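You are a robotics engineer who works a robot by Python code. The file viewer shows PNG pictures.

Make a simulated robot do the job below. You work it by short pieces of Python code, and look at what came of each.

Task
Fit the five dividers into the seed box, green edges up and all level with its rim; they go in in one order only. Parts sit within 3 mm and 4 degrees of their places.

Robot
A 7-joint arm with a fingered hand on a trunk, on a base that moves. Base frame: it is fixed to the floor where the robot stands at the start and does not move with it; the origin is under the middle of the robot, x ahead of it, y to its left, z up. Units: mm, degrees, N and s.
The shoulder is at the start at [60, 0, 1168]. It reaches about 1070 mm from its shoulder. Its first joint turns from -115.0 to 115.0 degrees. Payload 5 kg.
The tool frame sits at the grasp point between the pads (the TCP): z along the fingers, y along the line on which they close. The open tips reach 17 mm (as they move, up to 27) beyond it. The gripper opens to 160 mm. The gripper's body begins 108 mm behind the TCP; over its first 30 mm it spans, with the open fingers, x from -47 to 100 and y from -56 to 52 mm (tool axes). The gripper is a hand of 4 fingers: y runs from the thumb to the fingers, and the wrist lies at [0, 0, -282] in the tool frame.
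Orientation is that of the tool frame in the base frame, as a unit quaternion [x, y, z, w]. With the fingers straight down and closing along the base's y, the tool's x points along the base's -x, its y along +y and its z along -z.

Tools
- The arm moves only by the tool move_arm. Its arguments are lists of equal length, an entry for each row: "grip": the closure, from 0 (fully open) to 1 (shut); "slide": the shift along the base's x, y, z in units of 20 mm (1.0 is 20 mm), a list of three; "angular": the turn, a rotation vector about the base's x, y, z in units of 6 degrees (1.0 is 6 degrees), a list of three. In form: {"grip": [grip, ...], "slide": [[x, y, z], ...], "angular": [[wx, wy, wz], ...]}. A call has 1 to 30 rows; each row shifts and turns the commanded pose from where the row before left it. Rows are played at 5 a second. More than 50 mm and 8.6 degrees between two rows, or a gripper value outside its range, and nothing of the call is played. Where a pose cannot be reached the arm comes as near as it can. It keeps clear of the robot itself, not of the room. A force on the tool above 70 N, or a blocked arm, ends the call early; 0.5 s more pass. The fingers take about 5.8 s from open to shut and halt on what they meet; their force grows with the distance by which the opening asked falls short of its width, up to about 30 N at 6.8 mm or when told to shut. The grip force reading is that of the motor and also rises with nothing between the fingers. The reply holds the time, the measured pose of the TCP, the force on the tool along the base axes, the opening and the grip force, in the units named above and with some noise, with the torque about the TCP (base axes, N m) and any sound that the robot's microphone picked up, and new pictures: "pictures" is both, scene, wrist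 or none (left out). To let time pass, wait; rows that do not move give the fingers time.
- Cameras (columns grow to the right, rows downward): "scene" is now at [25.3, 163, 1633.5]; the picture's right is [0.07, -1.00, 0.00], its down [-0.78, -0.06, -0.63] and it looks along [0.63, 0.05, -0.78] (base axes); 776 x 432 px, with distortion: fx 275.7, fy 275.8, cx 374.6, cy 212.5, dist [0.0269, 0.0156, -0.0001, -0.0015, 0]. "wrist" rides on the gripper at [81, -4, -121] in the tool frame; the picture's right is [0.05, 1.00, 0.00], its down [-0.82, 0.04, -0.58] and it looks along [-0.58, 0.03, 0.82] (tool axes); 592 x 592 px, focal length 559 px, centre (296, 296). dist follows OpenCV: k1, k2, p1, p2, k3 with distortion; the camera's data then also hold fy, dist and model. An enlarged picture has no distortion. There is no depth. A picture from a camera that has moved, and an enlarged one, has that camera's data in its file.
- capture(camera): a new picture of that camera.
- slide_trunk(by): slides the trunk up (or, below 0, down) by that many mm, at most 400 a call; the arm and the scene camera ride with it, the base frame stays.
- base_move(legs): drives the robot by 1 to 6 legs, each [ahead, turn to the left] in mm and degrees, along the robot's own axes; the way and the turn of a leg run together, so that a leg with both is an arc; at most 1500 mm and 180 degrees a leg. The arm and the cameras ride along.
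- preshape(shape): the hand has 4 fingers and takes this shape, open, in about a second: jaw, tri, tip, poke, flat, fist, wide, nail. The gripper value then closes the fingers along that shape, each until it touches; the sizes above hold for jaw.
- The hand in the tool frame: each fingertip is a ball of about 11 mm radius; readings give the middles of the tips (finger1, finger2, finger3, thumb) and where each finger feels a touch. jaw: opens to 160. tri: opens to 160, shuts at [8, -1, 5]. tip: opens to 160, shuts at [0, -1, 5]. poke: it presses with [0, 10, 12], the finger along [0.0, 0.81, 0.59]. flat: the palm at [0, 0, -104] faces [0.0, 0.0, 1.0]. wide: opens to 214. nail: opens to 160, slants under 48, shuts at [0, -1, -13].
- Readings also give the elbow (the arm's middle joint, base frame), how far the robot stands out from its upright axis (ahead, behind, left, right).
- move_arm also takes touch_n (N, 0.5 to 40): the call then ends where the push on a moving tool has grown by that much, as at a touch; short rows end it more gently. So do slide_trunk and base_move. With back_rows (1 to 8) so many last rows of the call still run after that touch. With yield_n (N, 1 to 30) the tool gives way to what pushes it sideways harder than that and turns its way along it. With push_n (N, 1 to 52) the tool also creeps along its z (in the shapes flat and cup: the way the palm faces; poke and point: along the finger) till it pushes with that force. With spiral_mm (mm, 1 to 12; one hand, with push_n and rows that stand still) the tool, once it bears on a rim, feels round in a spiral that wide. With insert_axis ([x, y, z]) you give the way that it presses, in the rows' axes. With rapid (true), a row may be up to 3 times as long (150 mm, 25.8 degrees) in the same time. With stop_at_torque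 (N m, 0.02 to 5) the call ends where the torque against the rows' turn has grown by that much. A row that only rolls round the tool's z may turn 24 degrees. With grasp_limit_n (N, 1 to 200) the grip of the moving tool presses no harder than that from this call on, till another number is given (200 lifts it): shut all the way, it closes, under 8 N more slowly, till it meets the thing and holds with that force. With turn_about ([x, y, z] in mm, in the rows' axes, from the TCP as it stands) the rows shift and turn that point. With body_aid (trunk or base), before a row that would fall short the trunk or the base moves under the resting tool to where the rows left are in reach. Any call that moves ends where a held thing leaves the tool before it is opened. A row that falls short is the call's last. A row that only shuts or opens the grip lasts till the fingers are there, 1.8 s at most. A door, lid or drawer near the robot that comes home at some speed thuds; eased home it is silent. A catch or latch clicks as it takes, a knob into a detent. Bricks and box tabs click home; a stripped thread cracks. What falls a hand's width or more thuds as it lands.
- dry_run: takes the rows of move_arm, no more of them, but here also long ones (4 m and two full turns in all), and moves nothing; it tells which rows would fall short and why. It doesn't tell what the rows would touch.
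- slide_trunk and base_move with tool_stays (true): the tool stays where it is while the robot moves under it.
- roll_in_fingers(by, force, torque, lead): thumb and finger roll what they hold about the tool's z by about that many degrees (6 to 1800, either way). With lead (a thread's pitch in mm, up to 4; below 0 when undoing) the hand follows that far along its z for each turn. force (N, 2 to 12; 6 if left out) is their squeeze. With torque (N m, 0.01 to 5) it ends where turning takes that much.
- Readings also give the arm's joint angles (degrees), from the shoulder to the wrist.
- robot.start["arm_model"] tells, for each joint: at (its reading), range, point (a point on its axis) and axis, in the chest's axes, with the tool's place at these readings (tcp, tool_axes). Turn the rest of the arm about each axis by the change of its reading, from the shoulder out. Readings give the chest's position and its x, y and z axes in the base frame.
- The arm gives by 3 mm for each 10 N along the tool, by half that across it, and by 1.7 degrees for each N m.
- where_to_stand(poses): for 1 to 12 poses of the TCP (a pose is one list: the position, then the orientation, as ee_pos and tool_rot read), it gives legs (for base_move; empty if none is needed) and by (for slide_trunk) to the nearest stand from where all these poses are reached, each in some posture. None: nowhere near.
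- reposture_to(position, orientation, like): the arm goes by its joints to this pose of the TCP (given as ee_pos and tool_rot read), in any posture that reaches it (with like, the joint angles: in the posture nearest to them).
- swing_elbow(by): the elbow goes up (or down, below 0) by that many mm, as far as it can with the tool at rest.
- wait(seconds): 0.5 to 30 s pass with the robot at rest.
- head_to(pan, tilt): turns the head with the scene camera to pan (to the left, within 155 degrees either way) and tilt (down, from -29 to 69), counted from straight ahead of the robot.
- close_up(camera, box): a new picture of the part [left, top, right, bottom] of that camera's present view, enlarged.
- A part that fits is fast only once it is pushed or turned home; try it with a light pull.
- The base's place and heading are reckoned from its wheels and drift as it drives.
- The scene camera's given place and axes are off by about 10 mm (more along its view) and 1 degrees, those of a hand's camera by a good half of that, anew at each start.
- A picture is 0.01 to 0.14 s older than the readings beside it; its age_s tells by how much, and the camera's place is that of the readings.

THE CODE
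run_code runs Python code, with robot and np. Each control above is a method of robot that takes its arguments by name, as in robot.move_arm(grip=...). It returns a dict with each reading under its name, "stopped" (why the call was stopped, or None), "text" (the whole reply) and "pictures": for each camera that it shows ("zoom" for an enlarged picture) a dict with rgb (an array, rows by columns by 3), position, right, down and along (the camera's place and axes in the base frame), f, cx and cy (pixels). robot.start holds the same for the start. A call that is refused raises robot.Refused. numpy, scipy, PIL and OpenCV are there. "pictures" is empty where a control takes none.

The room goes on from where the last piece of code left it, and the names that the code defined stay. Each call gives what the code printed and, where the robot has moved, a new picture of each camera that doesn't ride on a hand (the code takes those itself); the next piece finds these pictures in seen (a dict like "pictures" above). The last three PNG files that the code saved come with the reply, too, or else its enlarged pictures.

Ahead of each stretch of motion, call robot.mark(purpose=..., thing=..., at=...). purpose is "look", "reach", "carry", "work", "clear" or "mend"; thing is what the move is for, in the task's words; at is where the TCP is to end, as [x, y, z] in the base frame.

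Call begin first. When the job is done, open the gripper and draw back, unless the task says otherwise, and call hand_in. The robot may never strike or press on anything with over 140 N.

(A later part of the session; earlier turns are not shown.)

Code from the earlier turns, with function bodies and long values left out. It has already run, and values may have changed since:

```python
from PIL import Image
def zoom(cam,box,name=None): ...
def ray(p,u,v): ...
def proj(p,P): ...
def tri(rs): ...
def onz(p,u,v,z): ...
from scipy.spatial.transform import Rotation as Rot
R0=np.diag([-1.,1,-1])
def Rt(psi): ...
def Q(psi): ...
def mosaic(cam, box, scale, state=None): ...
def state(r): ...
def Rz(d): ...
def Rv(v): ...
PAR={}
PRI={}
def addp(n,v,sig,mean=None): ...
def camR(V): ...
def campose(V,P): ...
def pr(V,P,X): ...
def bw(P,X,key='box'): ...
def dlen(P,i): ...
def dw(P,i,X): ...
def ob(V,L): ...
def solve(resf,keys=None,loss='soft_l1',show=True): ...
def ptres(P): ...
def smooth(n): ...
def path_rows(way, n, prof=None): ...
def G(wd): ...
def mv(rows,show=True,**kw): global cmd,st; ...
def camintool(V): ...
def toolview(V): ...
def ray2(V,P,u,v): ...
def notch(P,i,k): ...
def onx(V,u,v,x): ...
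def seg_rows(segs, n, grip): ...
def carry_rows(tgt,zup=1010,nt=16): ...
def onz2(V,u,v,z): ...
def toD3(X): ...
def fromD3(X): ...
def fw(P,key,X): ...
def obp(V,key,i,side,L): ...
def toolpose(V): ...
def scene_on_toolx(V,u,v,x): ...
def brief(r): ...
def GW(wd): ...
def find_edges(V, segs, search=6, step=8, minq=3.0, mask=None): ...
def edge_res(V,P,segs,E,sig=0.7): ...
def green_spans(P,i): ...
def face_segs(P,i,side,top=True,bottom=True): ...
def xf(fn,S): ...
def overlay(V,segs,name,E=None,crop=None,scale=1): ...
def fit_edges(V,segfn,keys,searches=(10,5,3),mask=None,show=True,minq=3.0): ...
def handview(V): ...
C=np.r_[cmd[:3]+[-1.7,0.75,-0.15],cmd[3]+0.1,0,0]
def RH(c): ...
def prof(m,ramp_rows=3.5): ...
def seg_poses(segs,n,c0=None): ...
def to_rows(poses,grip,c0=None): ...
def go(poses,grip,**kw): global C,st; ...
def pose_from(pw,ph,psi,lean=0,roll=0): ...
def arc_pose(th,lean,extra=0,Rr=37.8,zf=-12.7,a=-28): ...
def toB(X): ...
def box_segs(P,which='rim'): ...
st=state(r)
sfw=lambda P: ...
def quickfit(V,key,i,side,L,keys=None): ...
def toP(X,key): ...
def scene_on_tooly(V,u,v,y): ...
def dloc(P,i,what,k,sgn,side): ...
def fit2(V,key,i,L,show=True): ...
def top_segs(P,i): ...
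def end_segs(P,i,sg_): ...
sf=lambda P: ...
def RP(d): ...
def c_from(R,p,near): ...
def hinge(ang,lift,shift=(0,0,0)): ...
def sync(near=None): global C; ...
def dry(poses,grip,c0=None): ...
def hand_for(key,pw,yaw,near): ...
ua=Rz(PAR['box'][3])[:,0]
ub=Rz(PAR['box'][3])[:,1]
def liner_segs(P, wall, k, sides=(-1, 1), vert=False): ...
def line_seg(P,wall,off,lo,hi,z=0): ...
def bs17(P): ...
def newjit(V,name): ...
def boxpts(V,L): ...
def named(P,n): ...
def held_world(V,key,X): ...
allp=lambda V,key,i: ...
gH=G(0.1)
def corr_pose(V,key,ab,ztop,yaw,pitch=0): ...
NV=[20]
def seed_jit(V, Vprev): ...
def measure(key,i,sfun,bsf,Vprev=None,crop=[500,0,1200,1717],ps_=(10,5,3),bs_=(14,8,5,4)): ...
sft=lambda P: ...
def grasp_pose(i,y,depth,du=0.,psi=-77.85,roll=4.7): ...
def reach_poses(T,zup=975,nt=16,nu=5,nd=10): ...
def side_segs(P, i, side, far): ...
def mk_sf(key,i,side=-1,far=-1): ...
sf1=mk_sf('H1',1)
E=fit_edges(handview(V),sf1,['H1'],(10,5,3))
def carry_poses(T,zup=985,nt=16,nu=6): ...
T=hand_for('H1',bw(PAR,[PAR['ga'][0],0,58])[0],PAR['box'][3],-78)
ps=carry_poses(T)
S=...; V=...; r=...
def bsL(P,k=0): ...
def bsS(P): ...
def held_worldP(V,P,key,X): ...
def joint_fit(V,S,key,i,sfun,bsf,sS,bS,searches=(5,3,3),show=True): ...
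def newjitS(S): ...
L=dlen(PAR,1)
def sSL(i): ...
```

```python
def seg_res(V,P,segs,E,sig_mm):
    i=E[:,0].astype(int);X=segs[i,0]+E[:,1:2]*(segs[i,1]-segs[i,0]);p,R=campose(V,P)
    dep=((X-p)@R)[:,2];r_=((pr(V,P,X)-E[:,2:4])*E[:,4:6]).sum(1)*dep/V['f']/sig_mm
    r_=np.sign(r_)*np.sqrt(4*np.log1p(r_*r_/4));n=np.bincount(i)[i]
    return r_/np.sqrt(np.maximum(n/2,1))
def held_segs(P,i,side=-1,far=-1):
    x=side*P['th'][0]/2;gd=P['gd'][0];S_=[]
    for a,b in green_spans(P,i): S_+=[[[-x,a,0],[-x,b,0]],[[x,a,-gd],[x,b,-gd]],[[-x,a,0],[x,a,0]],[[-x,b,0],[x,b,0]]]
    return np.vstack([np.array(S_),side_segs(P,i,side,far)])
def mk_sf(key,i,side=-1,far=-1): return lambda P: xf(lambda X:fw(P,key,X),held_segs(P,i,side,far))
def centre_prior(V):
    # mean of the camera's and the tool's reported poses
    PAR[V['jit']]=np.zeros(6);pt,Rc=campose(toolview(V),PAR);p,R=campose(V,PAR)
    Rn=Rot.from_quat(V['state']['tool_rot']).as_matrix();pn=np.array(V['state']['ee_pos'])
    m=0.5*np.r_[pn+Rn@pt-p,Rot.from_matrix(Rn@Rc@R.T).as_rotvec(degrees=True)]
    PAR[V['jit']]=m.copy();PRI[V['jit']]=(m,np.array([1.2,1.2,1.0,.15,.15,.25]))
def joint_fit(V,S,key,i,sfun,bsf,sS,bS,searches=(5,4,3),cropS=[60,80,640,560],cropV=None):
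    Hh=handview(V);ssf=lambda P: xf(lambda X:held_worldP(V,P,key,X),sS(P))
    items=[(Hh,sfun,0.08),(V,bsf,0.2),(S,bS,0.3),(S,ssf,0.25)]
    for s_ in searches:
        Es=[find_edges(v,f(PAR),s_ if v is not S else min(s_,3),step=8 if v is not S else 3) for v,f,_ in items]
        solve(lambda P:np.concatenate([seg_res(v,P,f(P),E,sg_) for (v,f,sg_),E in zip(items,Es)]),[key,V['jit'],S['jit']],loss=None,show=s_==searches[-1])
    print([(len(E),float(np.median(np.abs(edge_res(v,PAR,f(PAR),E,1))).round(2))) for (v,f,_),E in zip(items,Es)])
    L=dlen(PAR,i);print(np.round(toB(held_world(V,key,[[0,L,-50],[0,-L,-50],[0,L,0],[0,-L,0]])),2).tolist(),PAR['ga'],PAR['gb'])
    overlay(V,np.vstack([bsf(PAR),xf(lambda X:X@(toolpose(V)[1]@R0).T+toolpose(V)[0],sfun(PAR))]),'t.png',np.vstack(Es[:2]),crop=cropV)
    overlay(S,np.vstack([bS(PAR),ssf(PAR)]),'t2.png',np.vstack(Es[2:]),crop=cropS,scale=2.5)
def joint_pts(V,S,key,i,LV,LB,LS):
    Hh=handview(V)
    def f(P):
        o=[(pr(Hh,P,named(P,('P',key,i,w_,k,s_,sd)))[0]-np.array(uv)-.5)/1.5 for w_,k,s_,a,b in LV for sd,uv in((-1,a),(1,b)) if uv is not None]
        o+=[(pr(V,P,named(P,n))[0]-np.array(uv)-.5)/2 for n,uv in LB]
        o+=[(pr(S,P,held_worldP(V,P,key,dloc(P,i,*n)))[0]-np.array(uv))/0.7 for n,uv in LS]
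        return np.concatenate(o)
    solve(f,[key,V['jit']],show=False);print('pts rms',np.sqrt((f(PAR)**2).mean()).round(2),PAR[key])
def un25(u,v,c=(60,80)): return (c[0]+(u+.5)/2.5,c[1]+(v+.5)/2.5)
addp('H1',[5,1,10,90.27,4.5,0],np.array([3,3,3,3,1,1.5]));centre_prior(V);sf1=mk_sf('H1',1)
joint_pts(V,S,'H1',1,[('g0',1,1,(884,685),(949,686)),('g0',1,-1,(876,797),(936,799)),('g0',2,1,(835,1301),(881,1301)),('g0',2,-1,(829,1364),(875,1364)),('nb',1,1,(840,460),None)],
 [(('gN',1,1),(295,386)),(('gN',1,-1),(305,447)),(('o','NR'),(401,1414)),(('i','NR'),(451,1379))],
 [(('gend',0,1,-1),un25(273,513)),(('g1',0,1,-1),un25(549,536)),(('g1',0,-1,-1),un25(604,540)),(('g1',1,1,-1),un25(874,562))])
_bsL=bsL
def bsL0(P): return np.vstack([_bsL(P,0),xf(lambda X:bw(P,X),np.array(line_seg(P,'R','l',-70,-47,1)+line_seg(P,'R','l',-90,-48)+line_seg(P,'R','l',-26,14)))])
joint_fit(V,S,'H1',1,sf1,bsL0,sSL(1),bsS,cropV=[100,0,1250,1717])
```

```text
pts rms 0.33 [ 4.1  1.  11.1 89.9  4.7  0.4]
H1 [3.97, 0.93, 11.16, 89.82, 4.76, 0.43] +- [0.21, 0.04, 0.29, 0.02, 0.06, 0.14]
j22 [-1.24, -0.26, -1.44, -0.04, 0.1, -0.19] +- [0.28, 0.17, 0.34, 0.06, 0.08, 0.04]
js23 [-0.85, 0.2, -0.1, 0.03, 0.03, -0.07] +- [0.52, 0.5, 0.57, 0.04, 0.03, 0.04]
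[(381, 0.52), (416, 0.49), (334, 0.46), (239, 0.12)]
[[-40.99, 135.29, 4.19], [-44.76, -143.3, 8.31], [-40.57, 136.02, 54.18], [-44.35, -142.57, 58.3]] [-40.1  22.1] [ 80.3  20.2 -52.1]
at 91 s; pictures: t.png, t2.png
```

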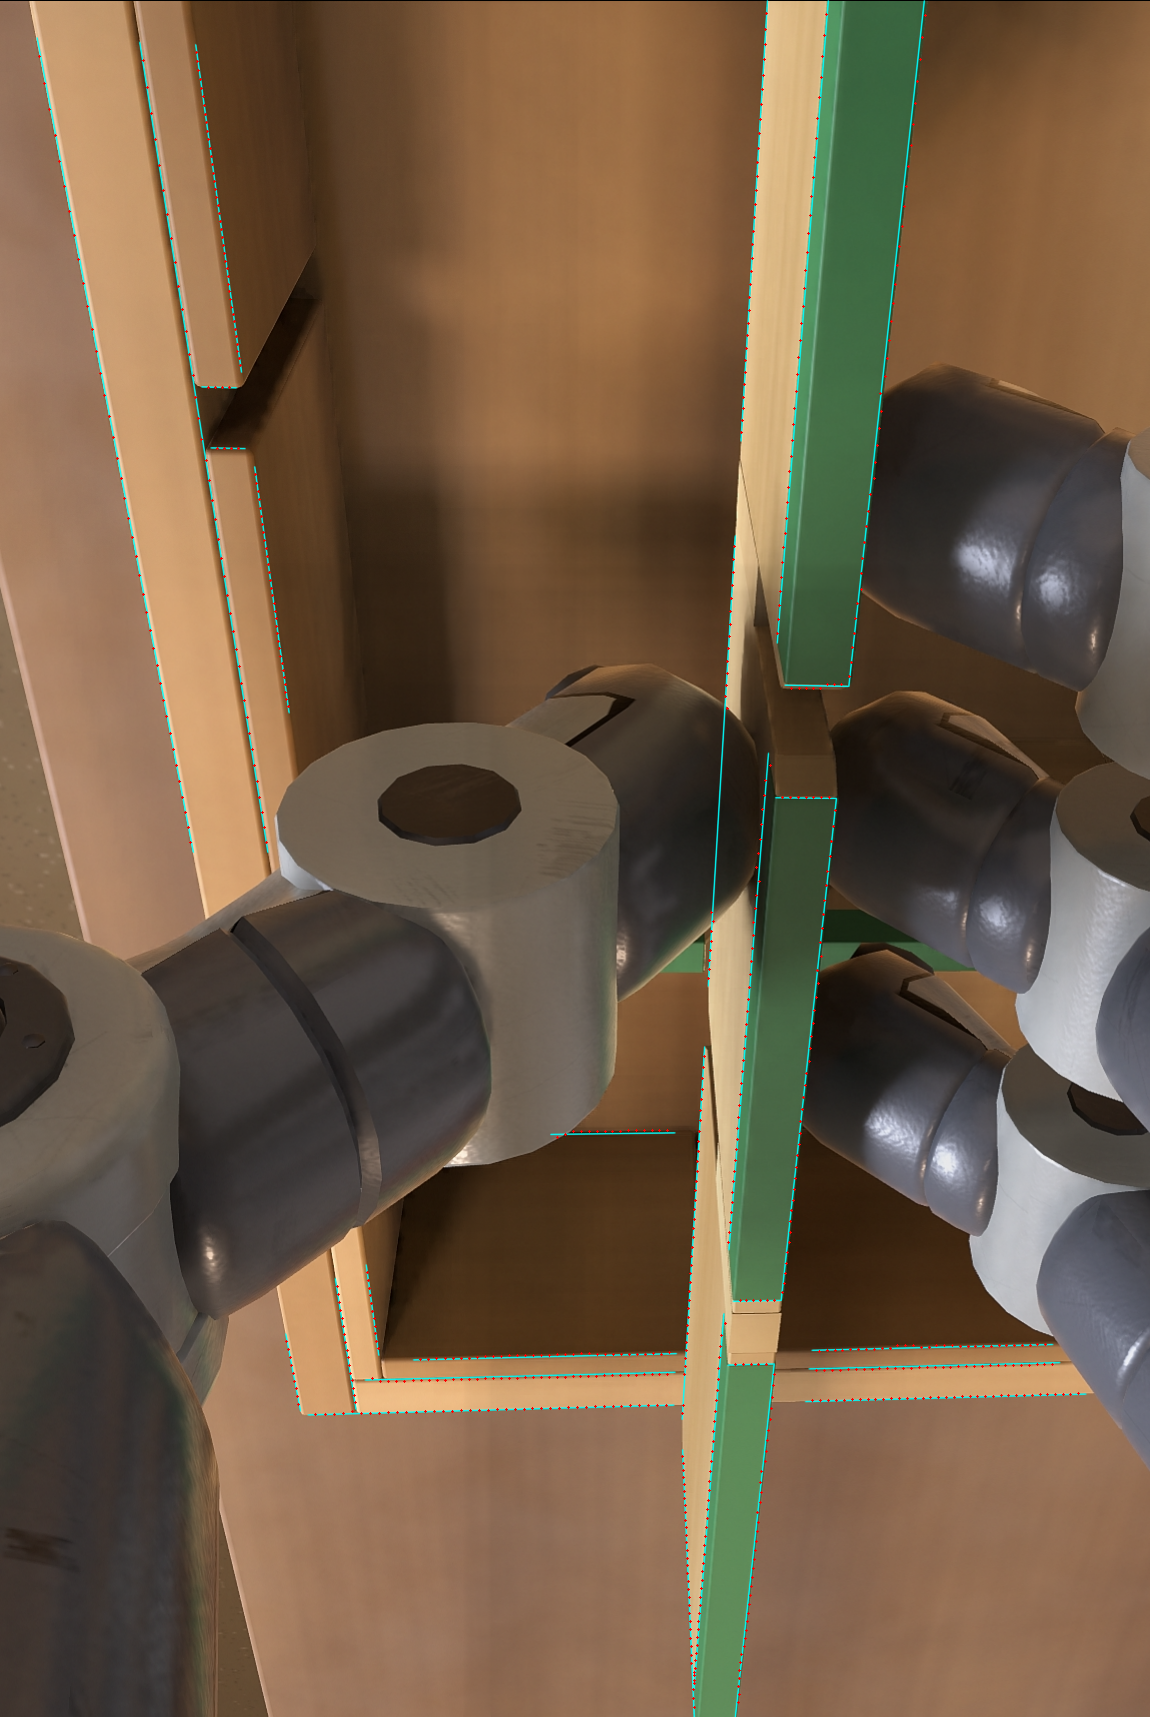

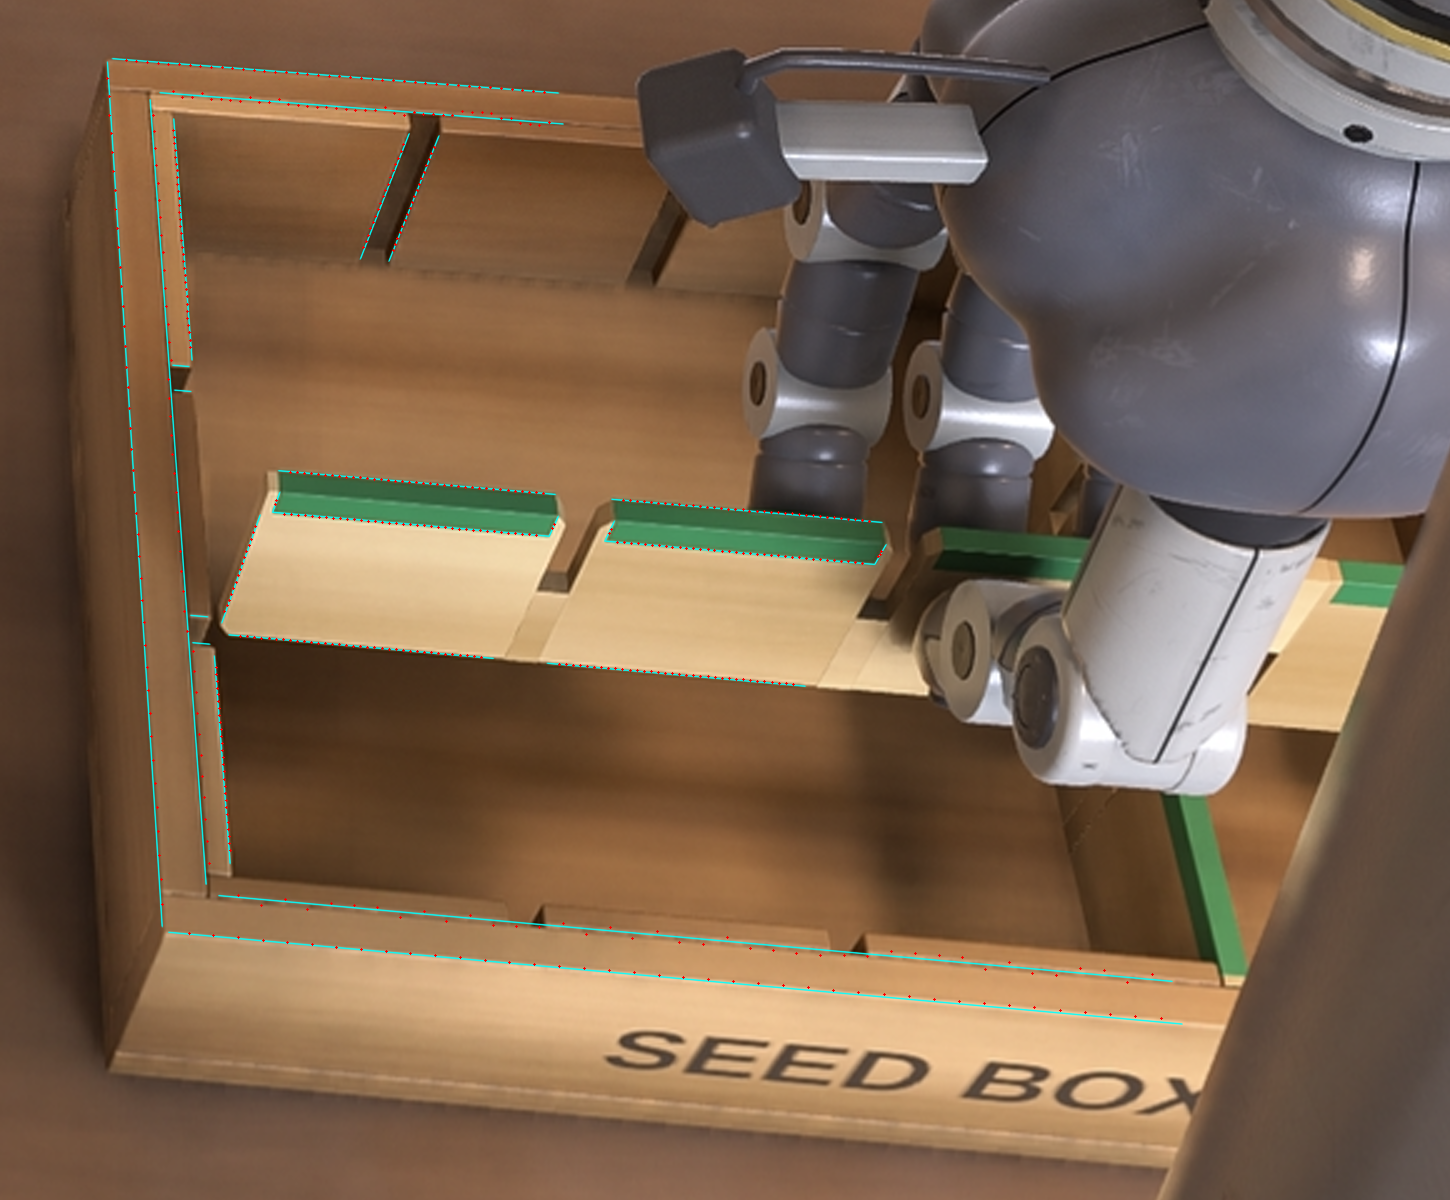

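```python
def remeasure(key,i,sfun,bsf,sS,bS,boxS=[425,190,554,292],**kw):
    global V,S
    Vp,Sp=V,S
    V=mosaic('wrist',[0,0,592,592],2.9,st);newjit(V,'j%d'%NV[0]);NV[0]+=1;centre_prior(V);seed_jit(V,Vp)
    S=mosaic('scene',boxS,6,st);newjitS(S);PAR[S['jit']]=PAR[Sp['jit']].copy()
    for v,f,k_,sg_,ss in ((handview(V),sfun,key,0.2,(7,5)),(V,bsf,V['jit'],0.5,(16,10,6))):
        for s_ in ss:
            E=find_edges(v,f(PAR),s_);solve(lambda P:seg_res(v,P,f(P),E,sg_),[k_],loss=None,show=False)
    joint_fit(V,S,key,i,sfun,bsf,sS,bS,**kw)
PRI['H1']=(PAR['H1'].copy(),np.array([.5,1,.5,1,1,.3]))
T=corr_pose(V,'H1',(PAR['ga'][0],0),52.5,PAR['box'][3]);d=T-C;print(d)
r=go(seg_poses([(0,4,d)],4),gH)
remeasure('H1',1,sf1,bsL0,sSL(1),bsS,cropV=[100,0,1250,1717],cropS=[90,220,350,400])
```

```text
[ 1.6  3.9 -3.7  0.8 -0.8  0.5]
C [657.3  -3.3 961.4 -77.    0.3   5. ] err [ 1.4 -2.1 -1. ] [0.03, 0.43, -0.4] stopped None
  time_s 91.6
  ee_pos [658.7, -5.4, 960.4]
  wrist_force [0.0, 0.7, 0.1]
  torque [0.01, 0.02, 0.01]
  grip_width 5.9
  gripper_force 4.9
  fingertips [[30.1, 11.6, 6.1], [0.0, 11.9, 6.2], [-29.8, 11.9, 6.3], [-0.3, -13.9, 2.7]]
  touch [[30.3, 2.4, 5.2], [-0.2, 1.8, 5.1], [-29.4, 1.8, 4.7], [-0.1, -1.6, 4.3]]
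  joint angles [0.0, 17.7, -23.4, 125.9, 4.6, 39.7, -42.3]
H1 [4.06, 0.94, 11.06, 89.81, 4.79, 0.39] +- [0.17, 0.03, 0.23, 0.02, 0.05, 0.12]
j24 [-1.05, -0.91, -1.38, -0.13, 0.06, -0.28] +- [0.28, 0.17, 0.3, 0.06, 0.08, 0.04]
js25 [-0.73, 0.24, -0.14, 0.03, 0.03, -0.07] +- [0.52, 0.5, 0.57, 0.04, 0.03, 0.04]
[(383, 0.47), (412, 1.39), (334, 0.42), (235, 0.13)]
[[-39.2, 138.68, 1.51], [-40.53, -139.96, 1.18], [-39.04, 138.62, 51.51], [-40.37, -140.02, 51.18]] [-40.1  22.1] [ 80.3  20.2 -52.1]
at 92 s; pictures: scene, t.png, t2.png
```

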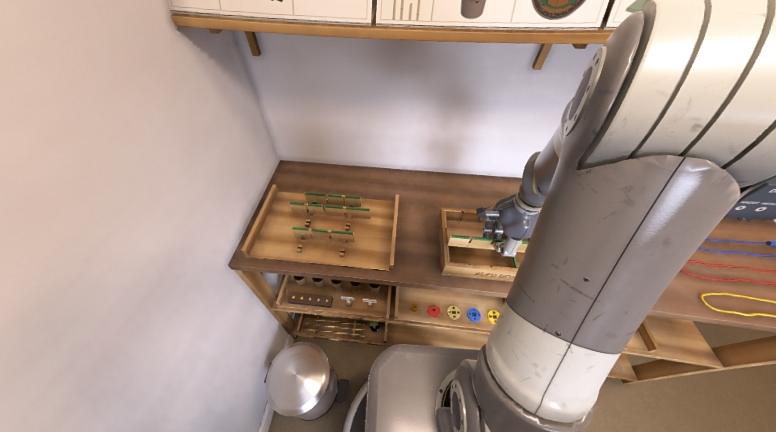

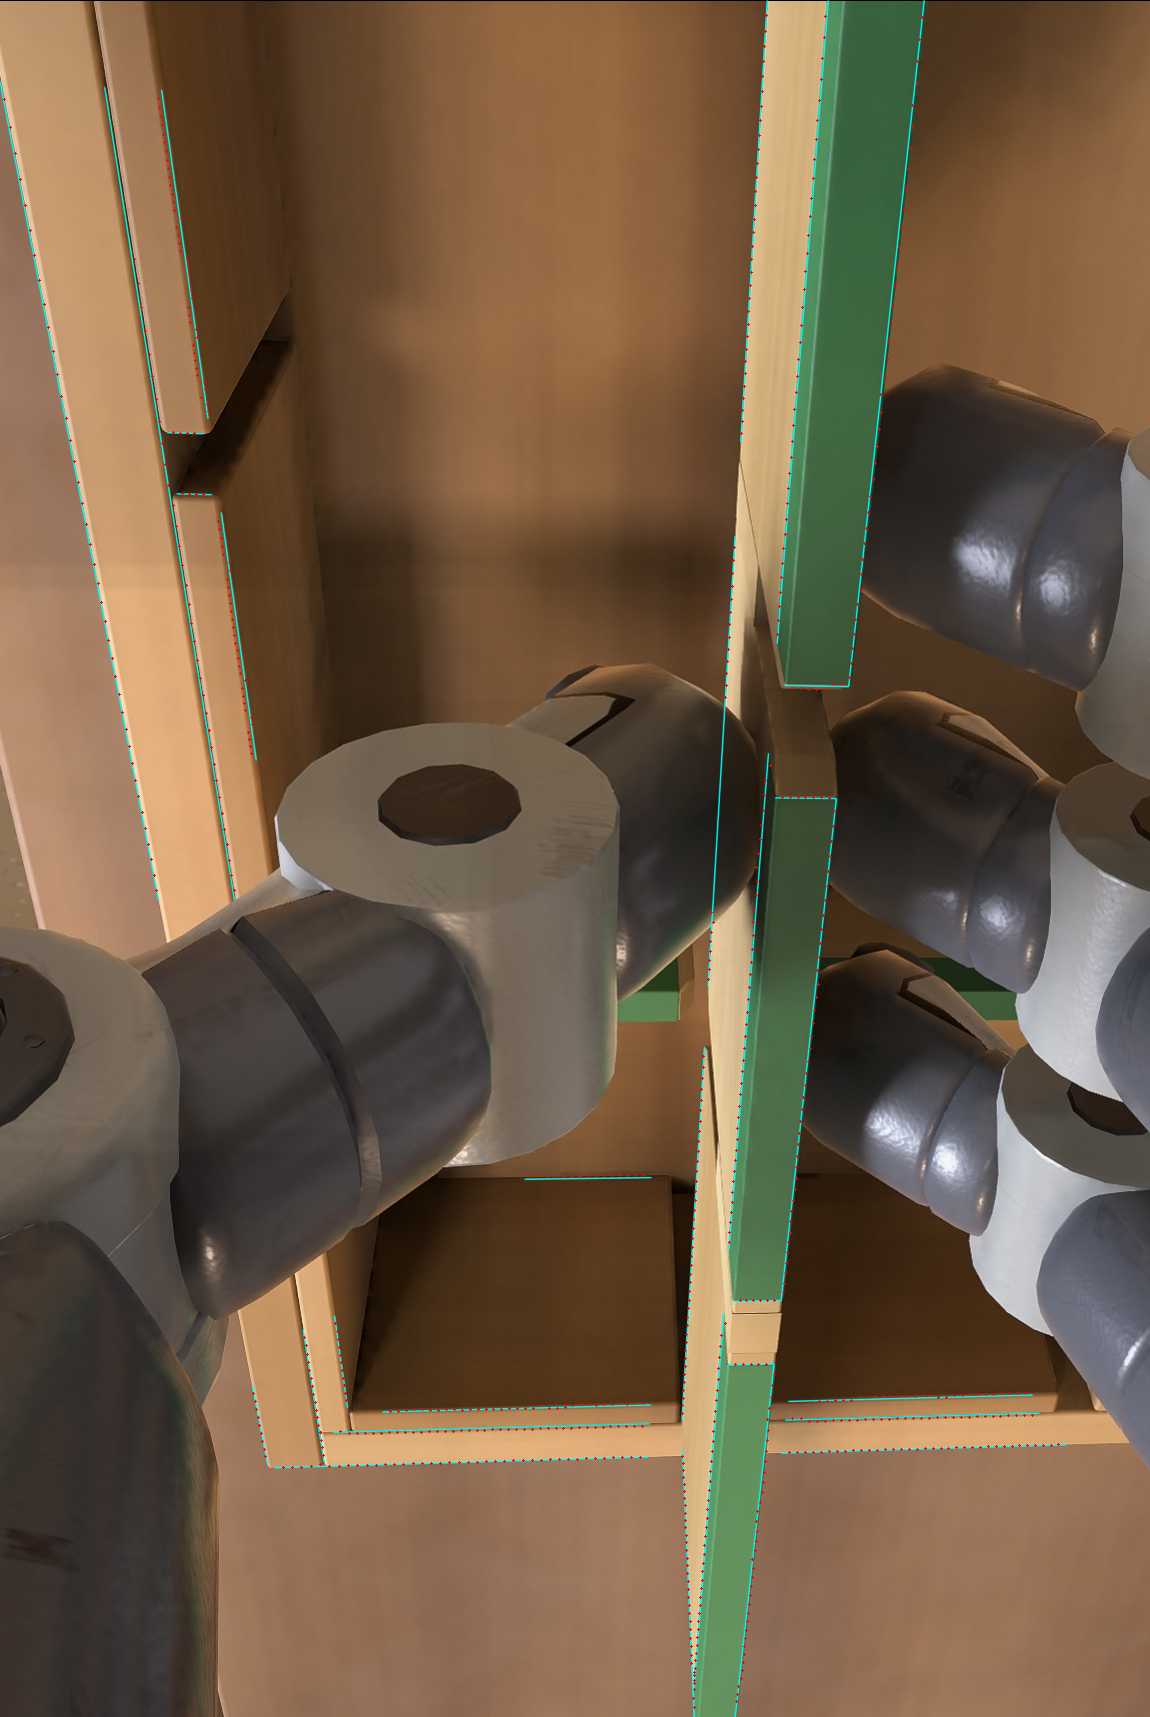

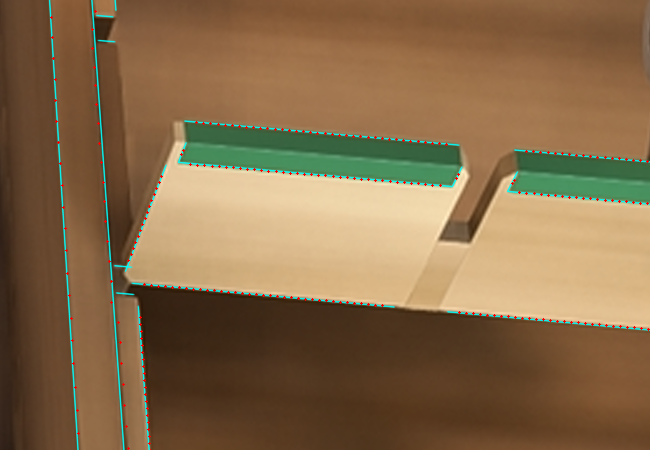

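```python
T=corr_pose(V,'H1',(PAR['ga'][0],0),51.35,PAR['box'][3]);d=T-C;print(d)
r=go(seg_poses([(0,1,d),(2,6,[0,0,-7,0,0,0])],6),gH,touch_n=3)
remeasure('H1',1,sf1,bsL0,sSL(1),bsS,cropV=[100,0,1250,1717],cropS=[90,220,350,400])
```

```text
[-0.6  0.6  0.   0.3  0.1  0.2]
C [656.8  -2.7 954.4 -76.7   0.4   5.1] err [-0.3 -0.3 -0.9] [0.05, 0.46, -0.1] stopped None
  time_s 93.1
  ee_pos [656.5, -3.0, 953.5]
  wrist_force [0.7, 0.0, 0.0]
  torque [0.01, 0.02, 0.01]
  grip_width 5.8
  gripper_force 5.1
  fingertips [[30.1, 11.6, 6.1], [0.0, 11.9, 6.2], [-29.8, 11.9, 6.3], [-0.3, -13.9, 2.7]]
  touch [[30.0, 3.1, 4.7], [-0.6, 1.9, 4.8], [-29.9, 1.6, 4.8], [0.0, -3.6, 4.3]]
  joint angles [0.5, 18.3, -22.8, 126.3, 5.6, 38.5, -42.9]
H1 [4.58, 0.99, 11.44, 89.58, 5.28, 1.42] +- [0.18, 0.03, 0.25, 0.02, 0.05, 0.14]
j26 [-0.91, -0.34, 0.23, -0.04, 0.04, -0.4] +- [0.27, 0.16, 0.32, 0.06, 0.08, 0.04]
js27 [-0.85, 0.23, -0.19, -0.0, 0.03, -0.04] +- [0.52, 0.5, 0.58, 0.04, 0.03, 0.04]
[(379, 0.48), (403, 1.44), (334, 0.5), (233, 0.17)]
[[-40.63, 140.74, -1.96], [-41.12, -137.84, -7.87], [-40.01, 139.68, 48.03], [-40.51, -138.9, 42.12]] [-40.1  22.1] [ 80.3  20.2 -52.1]
at 93 s; pictures: scene, t.png, t2.png
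```

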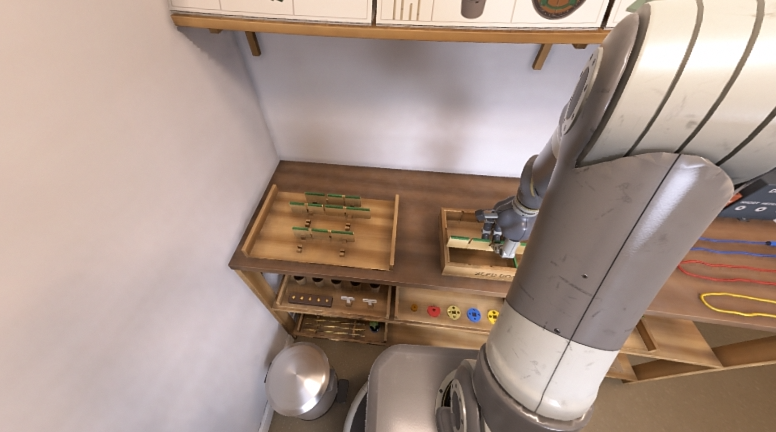

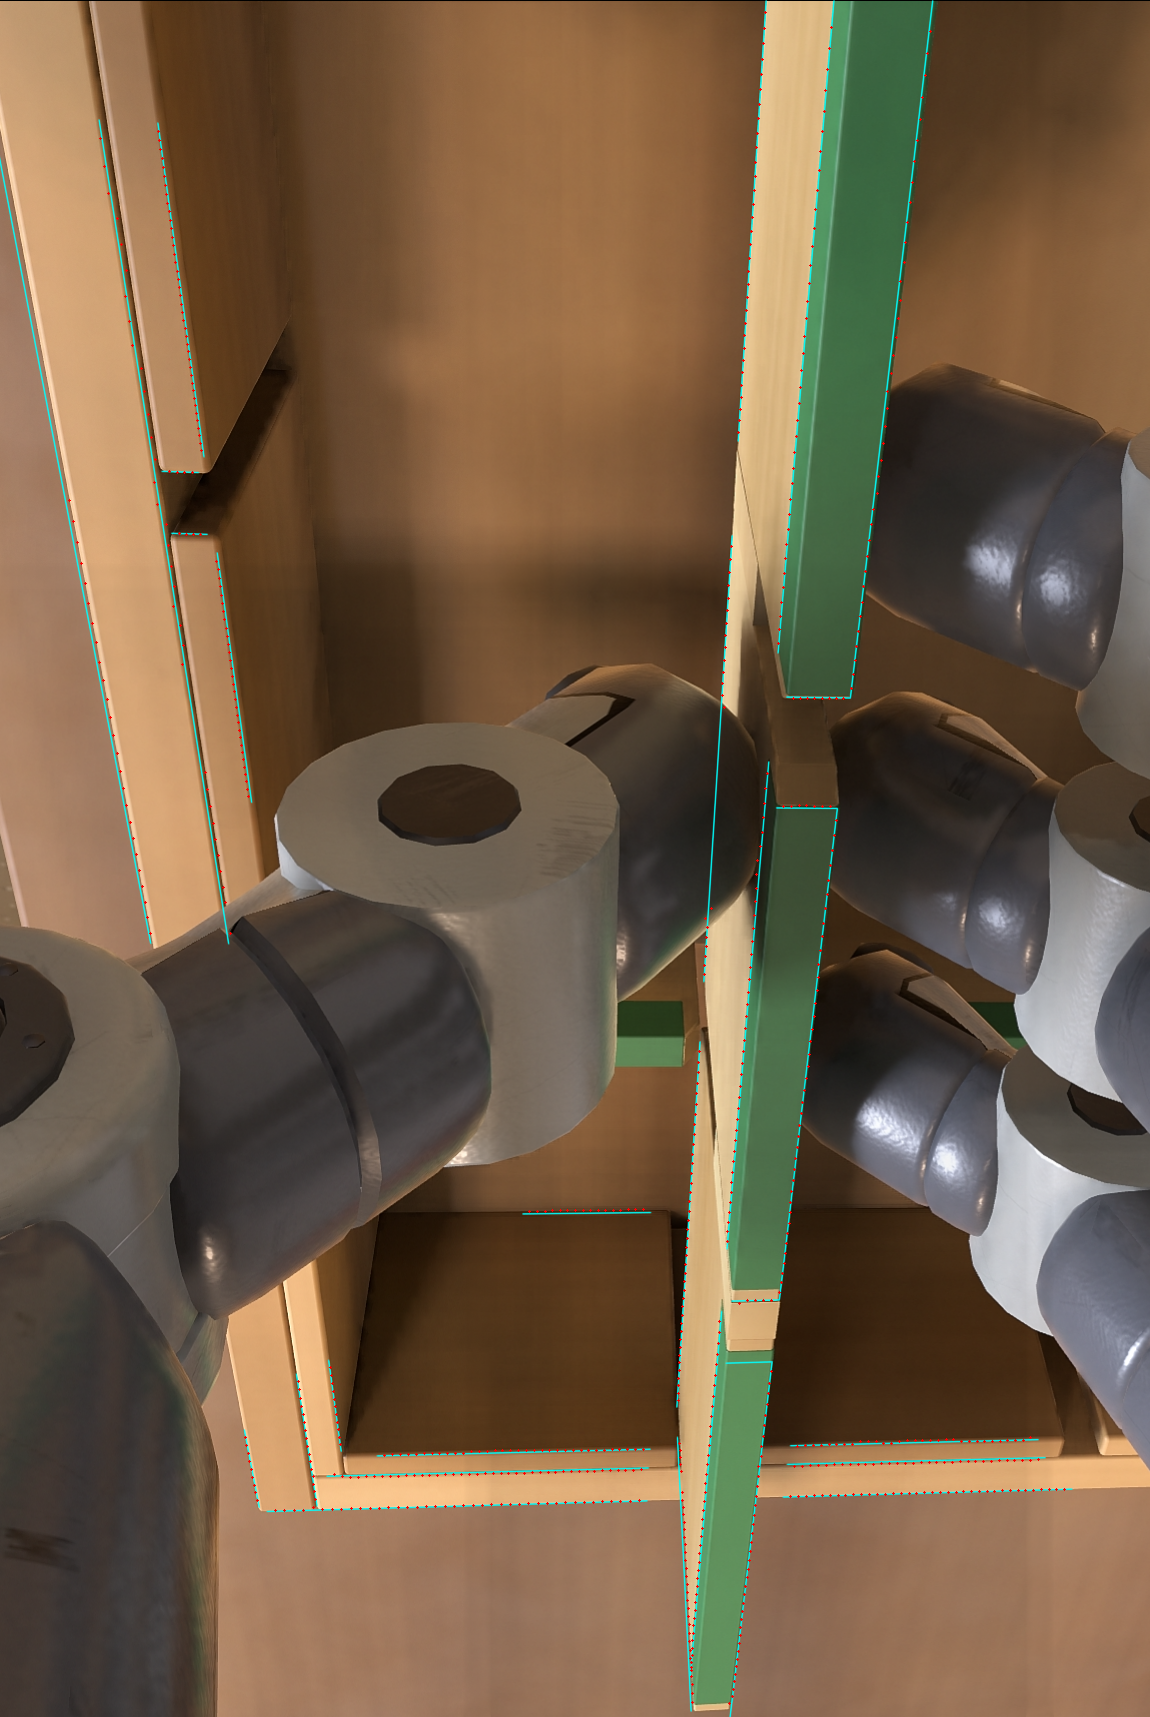

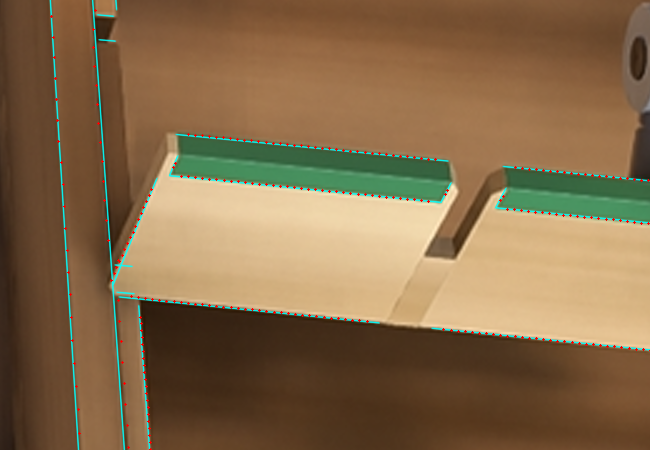

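```python
PRI['H1']=(PAR['H1'].copy(),np.array([3,3,3,3,2,3.]))
cS=(90,220)
joint_pts(V,S,'H1',1,[('g0',1,1,(886,697),(951,698)),('g0',1,-1,(877,806),(937,807)),('g0',2,1,(833,1289),(879,1290)),('g0',2,-1,(828,1350),(873,1351)),('end',0,-1,(794,1710),(828,1709)),('nb',1,1,(837,451),None)],
 [(('gN',1,1),(260,470)),(('gN',1,-1),(270,533)),(('o','NR'),(359,1510)),(('i','NR'),(412,1475))],
 [(('gend',0,1,-1),un25(170,176,cS)),(('g1',0,1,-1),un25(441,202,cS)),(('g1',0,-1,-1),un25(497,208,cS))])
def bsL0(P): return np.vstack([_bsL(P,0),xf(lambda X:bw(P,X),np.array(line_seg(P,'R','l',-70,-47,1)+line_seg(P,'R','l',-90,-48)+line_seg(P,'R','l',-26,14)+liner_segs(P,'R',0,(-1,),True)+liner_segs(P,'R',1)))])
joint_fit(V,S,'H1',1,sf1,bsL0,sSL(1),bsS,cropV=[100,0,1250,1717],cropS=[90,220,350,400])
zz=zoom('scene',[436,234,472,254],'t3.png')
```

```text
pts rms 0.46 [ 4.6  1.1 10.9 89.6  5.3  2.5]
H1 [4.78, 1.05, 10.67, 89.59, 5.36, 2.34] +- [0.17, 0.03, 0.23, 0.02, 0.06, 0.07]
j26 [-1.77, -0.16, 0.5, -0.04, -0.02, -0.2] +- [0.25, 0.16, 0.25, 0.06, 0.08, 0.03]
js27 [-0.91, 0.11, -0.11, 0.02, 0.03, -0.06] +- [0.51, 0.5, 0.58, 0.04, 0.03, 0.04]
[(389, 0.65), (451, 0.58), (334, 0.46), (235, 0.08)]
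[[-41.62, 141.67, -0.18], [-40.71, -136.78, -10.5], [-40.98, 139.82, 49.78], [-40.06, -138.63, 39.46]] [-40.1  22.1] [ 80.3  20.2 -52.1]
at 93 s; pictures: t.png, t2.png, t3.png
```

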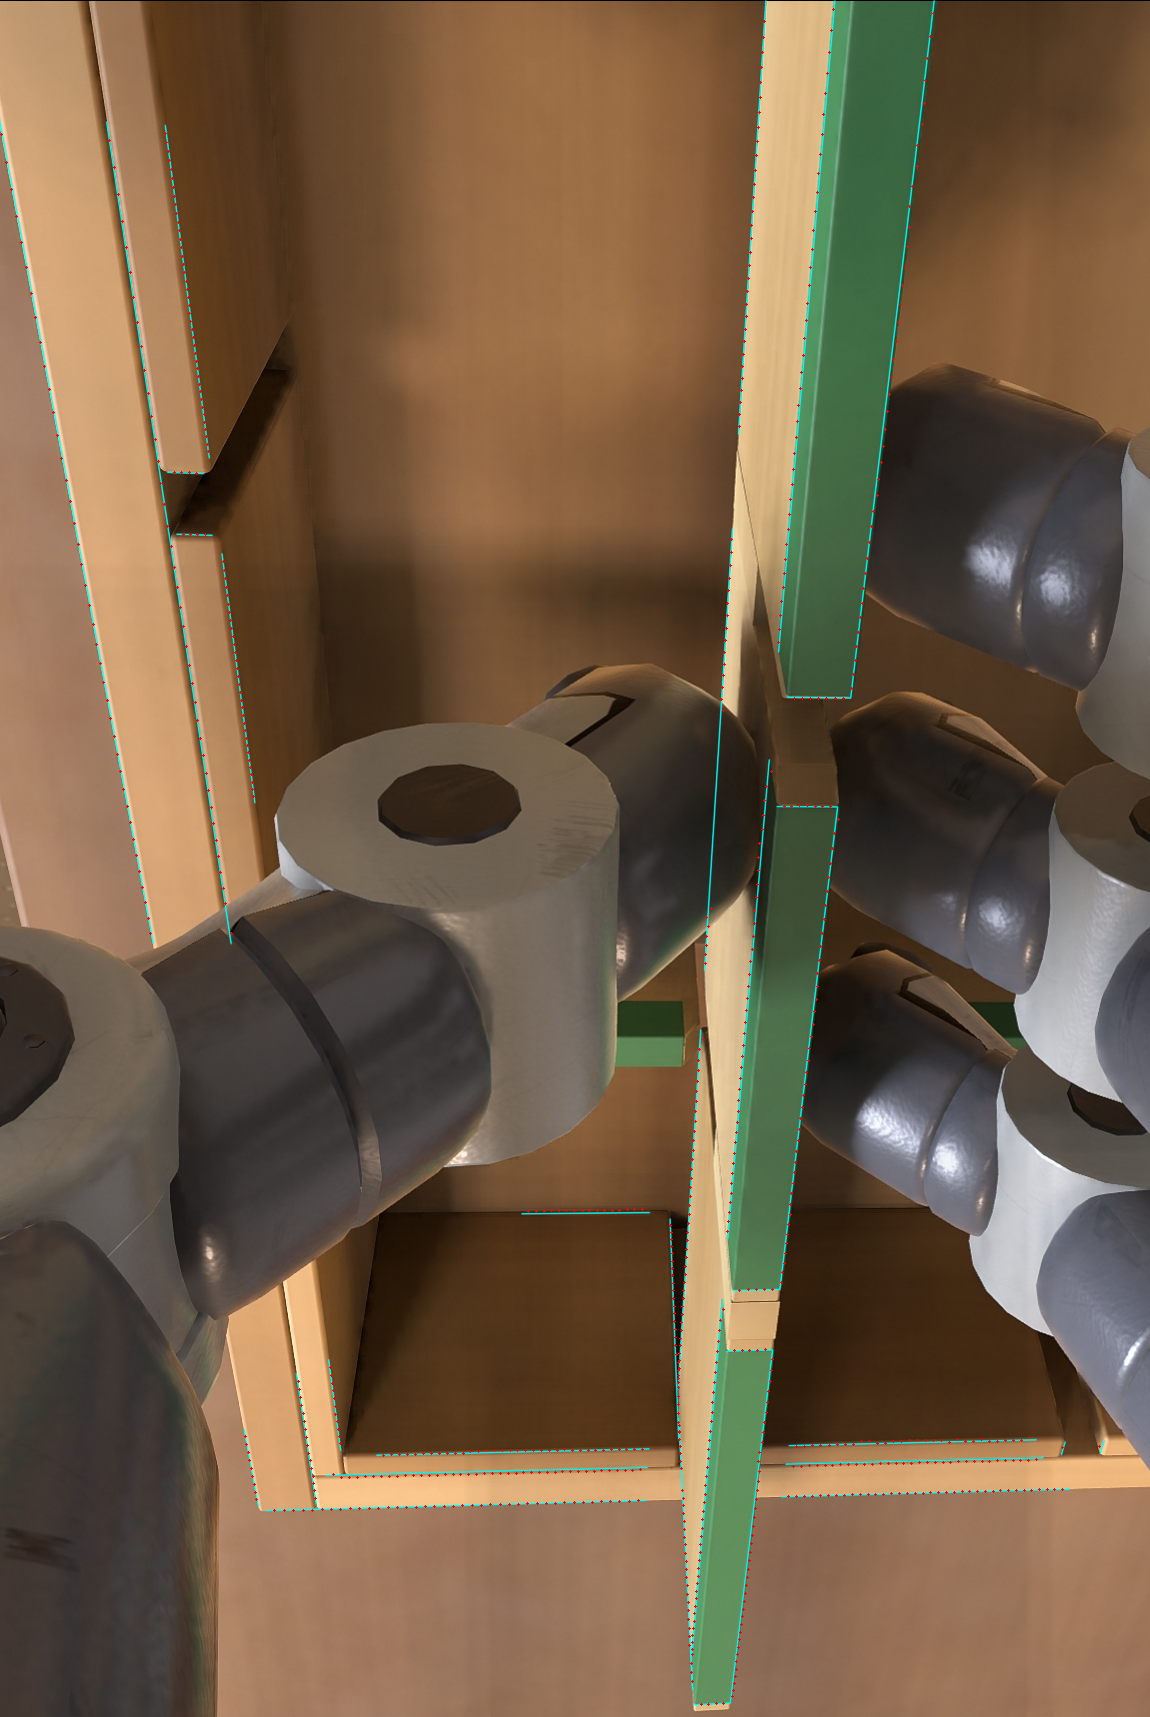

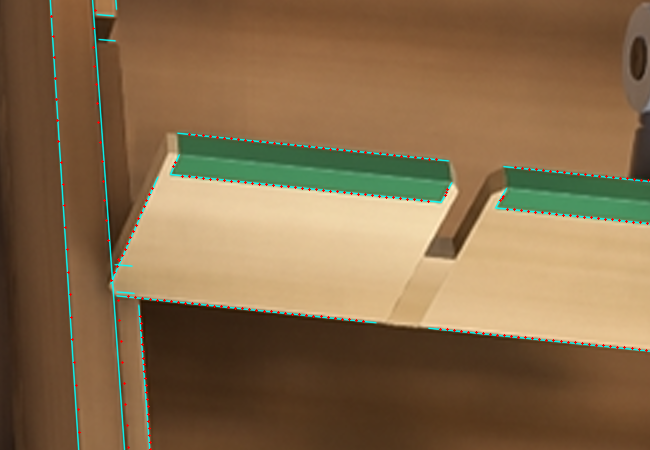

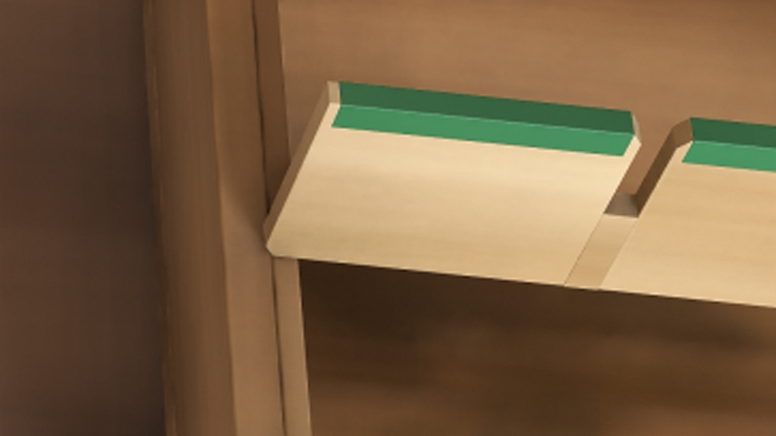

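```python
T=corr_pose(V,'H1',(PAR['ga'][0]+0.5,0),40.5,PAR['box'][3]+0.15);d=T-C;print(d)
d1=np.r_[1.0*ua-1.8*ub+[0,0,1.3],0,0,0]
r=go(seg_poses([(0,2,d1),(2,9,d-d1)],9),gH,touch_n=4)
PRI['H1']=(PAR['H1'].copy(),np.array([2,2,2,2,2,2.]))
remeasure('H1',1,sf1,bsL0,sSL(1),bsS,cropV=[100,0,1250,1717],cropS=[90,220,350,400])
```

```text
[ 1.2 -0.7 -4.3 -0.1  2.1  0.7]
C [658.   -3.4 950.1 -76.8   2.5   5.9] err [ 0.3 -1.8 -1.1] [-0.19, 0.41, 0.09] stopped None
  time_s 95.1
  ee_pos [658.3, -5.2, 949.0]
  wrist_force [0.6, 0.6, -0.1]
  torque [0.0, -0.02, 0.02]
  grip_width 5.8
  gripper_force 5.1
  fingertips [[30.1, 11.6, 6.1], [0.0, 11.9, 6.2], [-29.9, 11.8, 5.3], [-0.3, -13.9, 2.7]]
  touch [[30.1, 2.6, 5.3], [0.0, 2.0, 5.1], [-29.7, 1.3, 3.9], [0.4, -2.8, 4.7]]
  joint angles [-1.7, 18.4, -23.8, 127.3, 4.3, 35.2, -39.3]
H1 [4.57, 1.1, 10.85, 89.37, 5.78, 1.92] +- [0.21, 0.04, 0.3, 0.02, 0.06, 0.14]
j28 [-1.06, -1.04, 0.08, -0.09, 0.03, -0.25] +- [0.26, 0.16, 0.31, 0.06, 0.08, 0.04]
js29 [-0.79, 0.24, -0.2, 0.02, 0.04, -0.07] +- [0.52, 0.5, 0.58, 0.04, 0.03, 0.04]
[(383, 0.37), (450, 0.58), (334, 0.45), (230, 0.09)]
[[-39.56, 138.58, -10.97], [-39.36, -140.05, -7.55], [-39.26, 139.19, 39.03], [-39.06, -139.43, 42.44]] [-40.1  22.1] [ 80.3  20.2 -52.1]
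at 95 s; pictures: scene, t.png, t2.png
```

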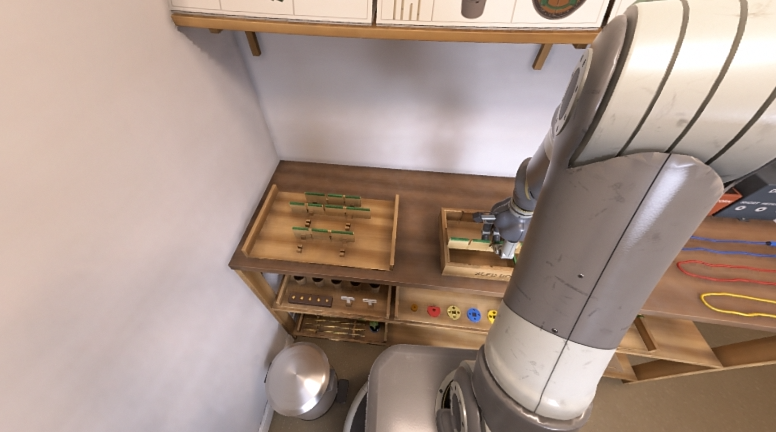

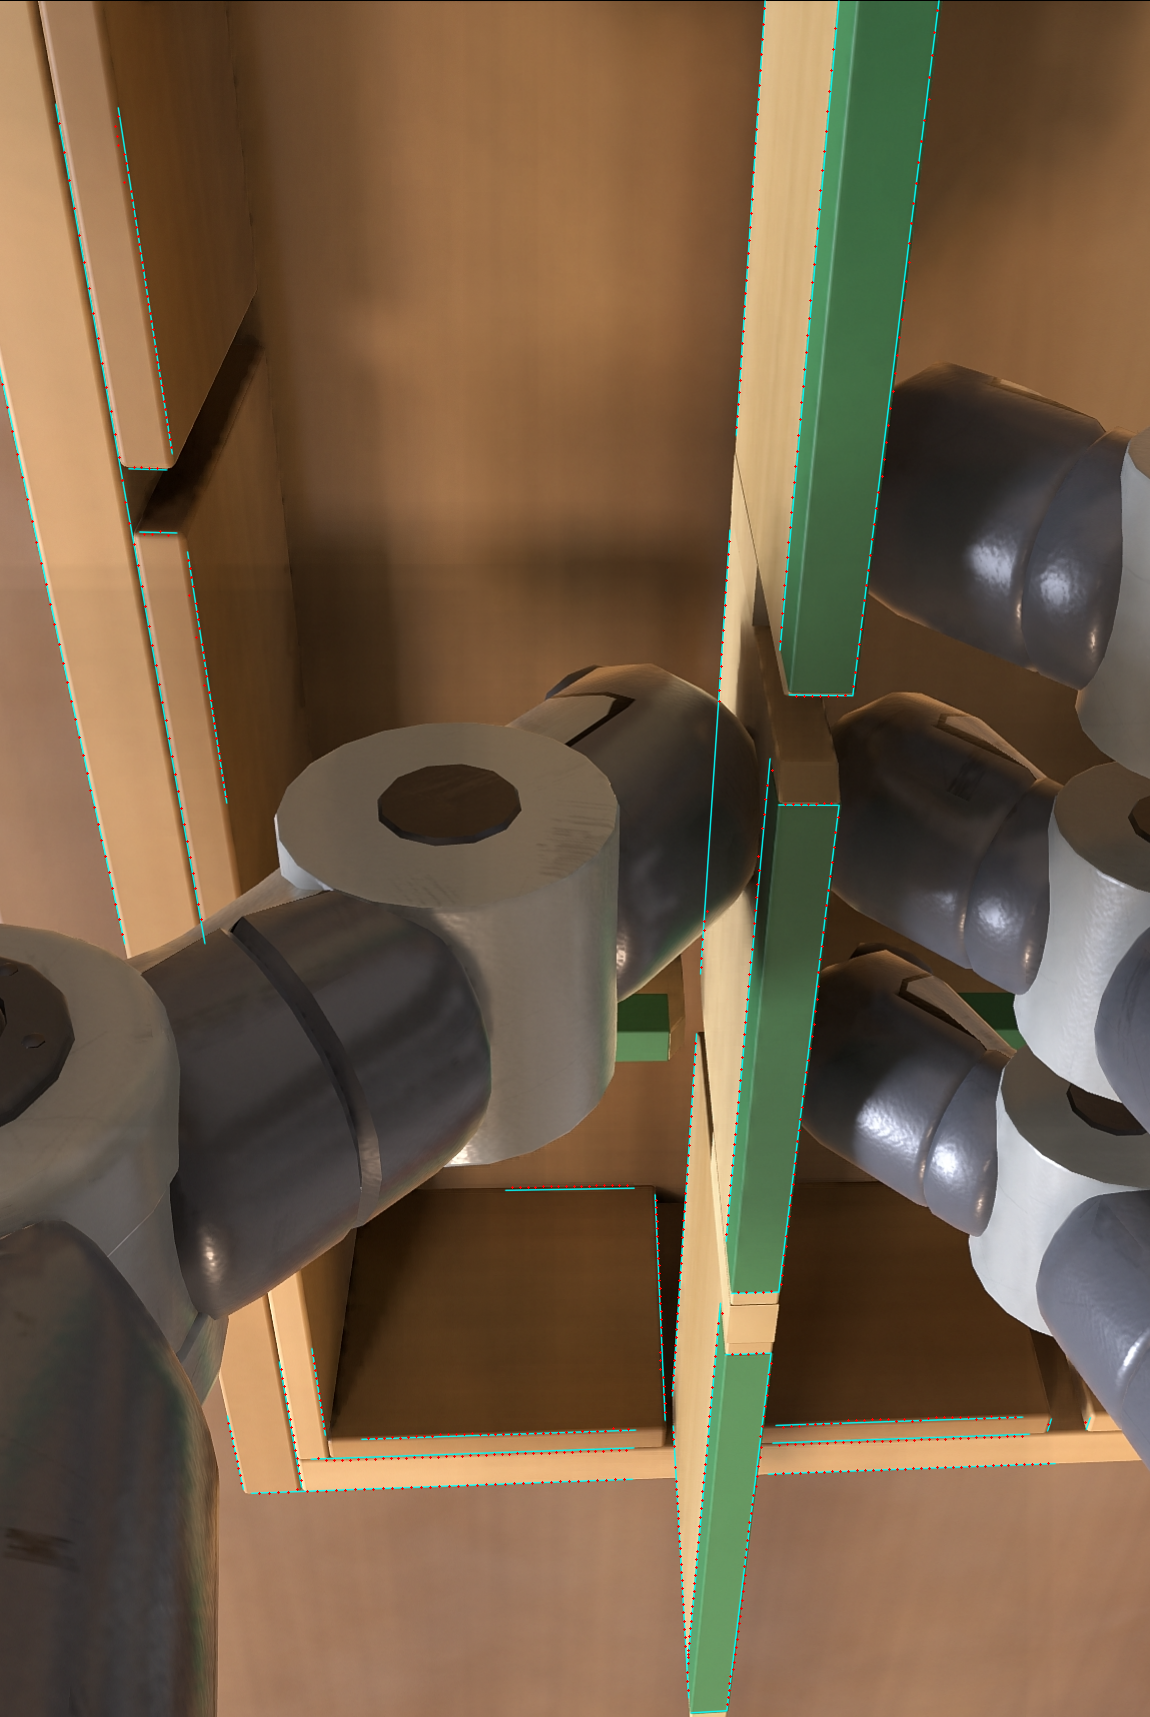

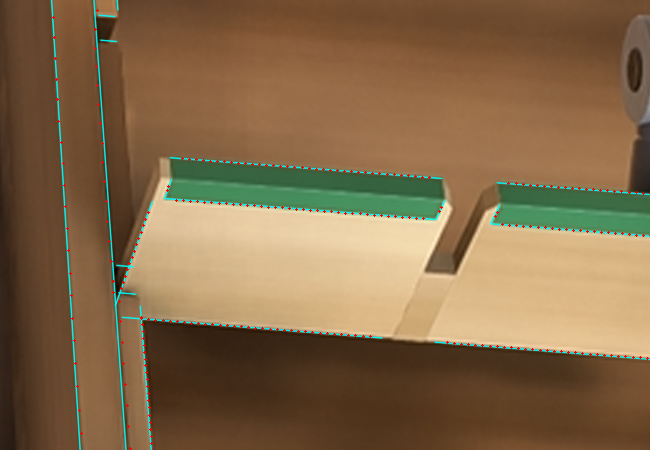

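```python
T=corr_pose(V,'H1',(PAR['ga'][0],0),0.7,PAR['box'][3]-0.2);d=T-C;print(d)
dl=d.copy();dl[2]=0
r=go(seg_poses([(0,3,dl),(0,9,[0,0,d[2],0,0,0])],9),gH,touch_n=4,pictures='wrist')
Image.fromarray(r['pictures']['wrist']['rgb']).save('w0.png')
zz=zoom('scene',[430,205,530,285],'t2.png')
```

```text
[ -0.9   0.1 -40.   -0.3  -0.7   0.4]
C [657.1  -3.4 910.1 -77.1   1.8   6.2] err [ 0.2 -1.3 -2. ] [-0.22, -0.14, 0.3] stopped None
  time_s 97.6
  ee_pos [657.3, -4.7, 908.1]
  wrist_force [0.3, 0.7, 1.2]
  torque [0.0, -0.02, 0.0]
  grip_width 5.5
  gripper_force 5.5
  fingertips [[30.1, 11.6, 6.1], [0.0, 11.9, 6.2], [-29.9, 11.8, 5.3], [-0.3, -13.9, 2.7]]
  touch [[30.4, 2.8, 5.3], [-0.2, 1.9, 5.2], [-29.5, 2.0, 3.8], [-0.4, -1.8, 4.3]]
  joint angles [2.8, 23.2, -19.4, 128.6, 11.9, 27.8, -42.8]
at 98 s; pictures: scene, w0.png, t2.png
```

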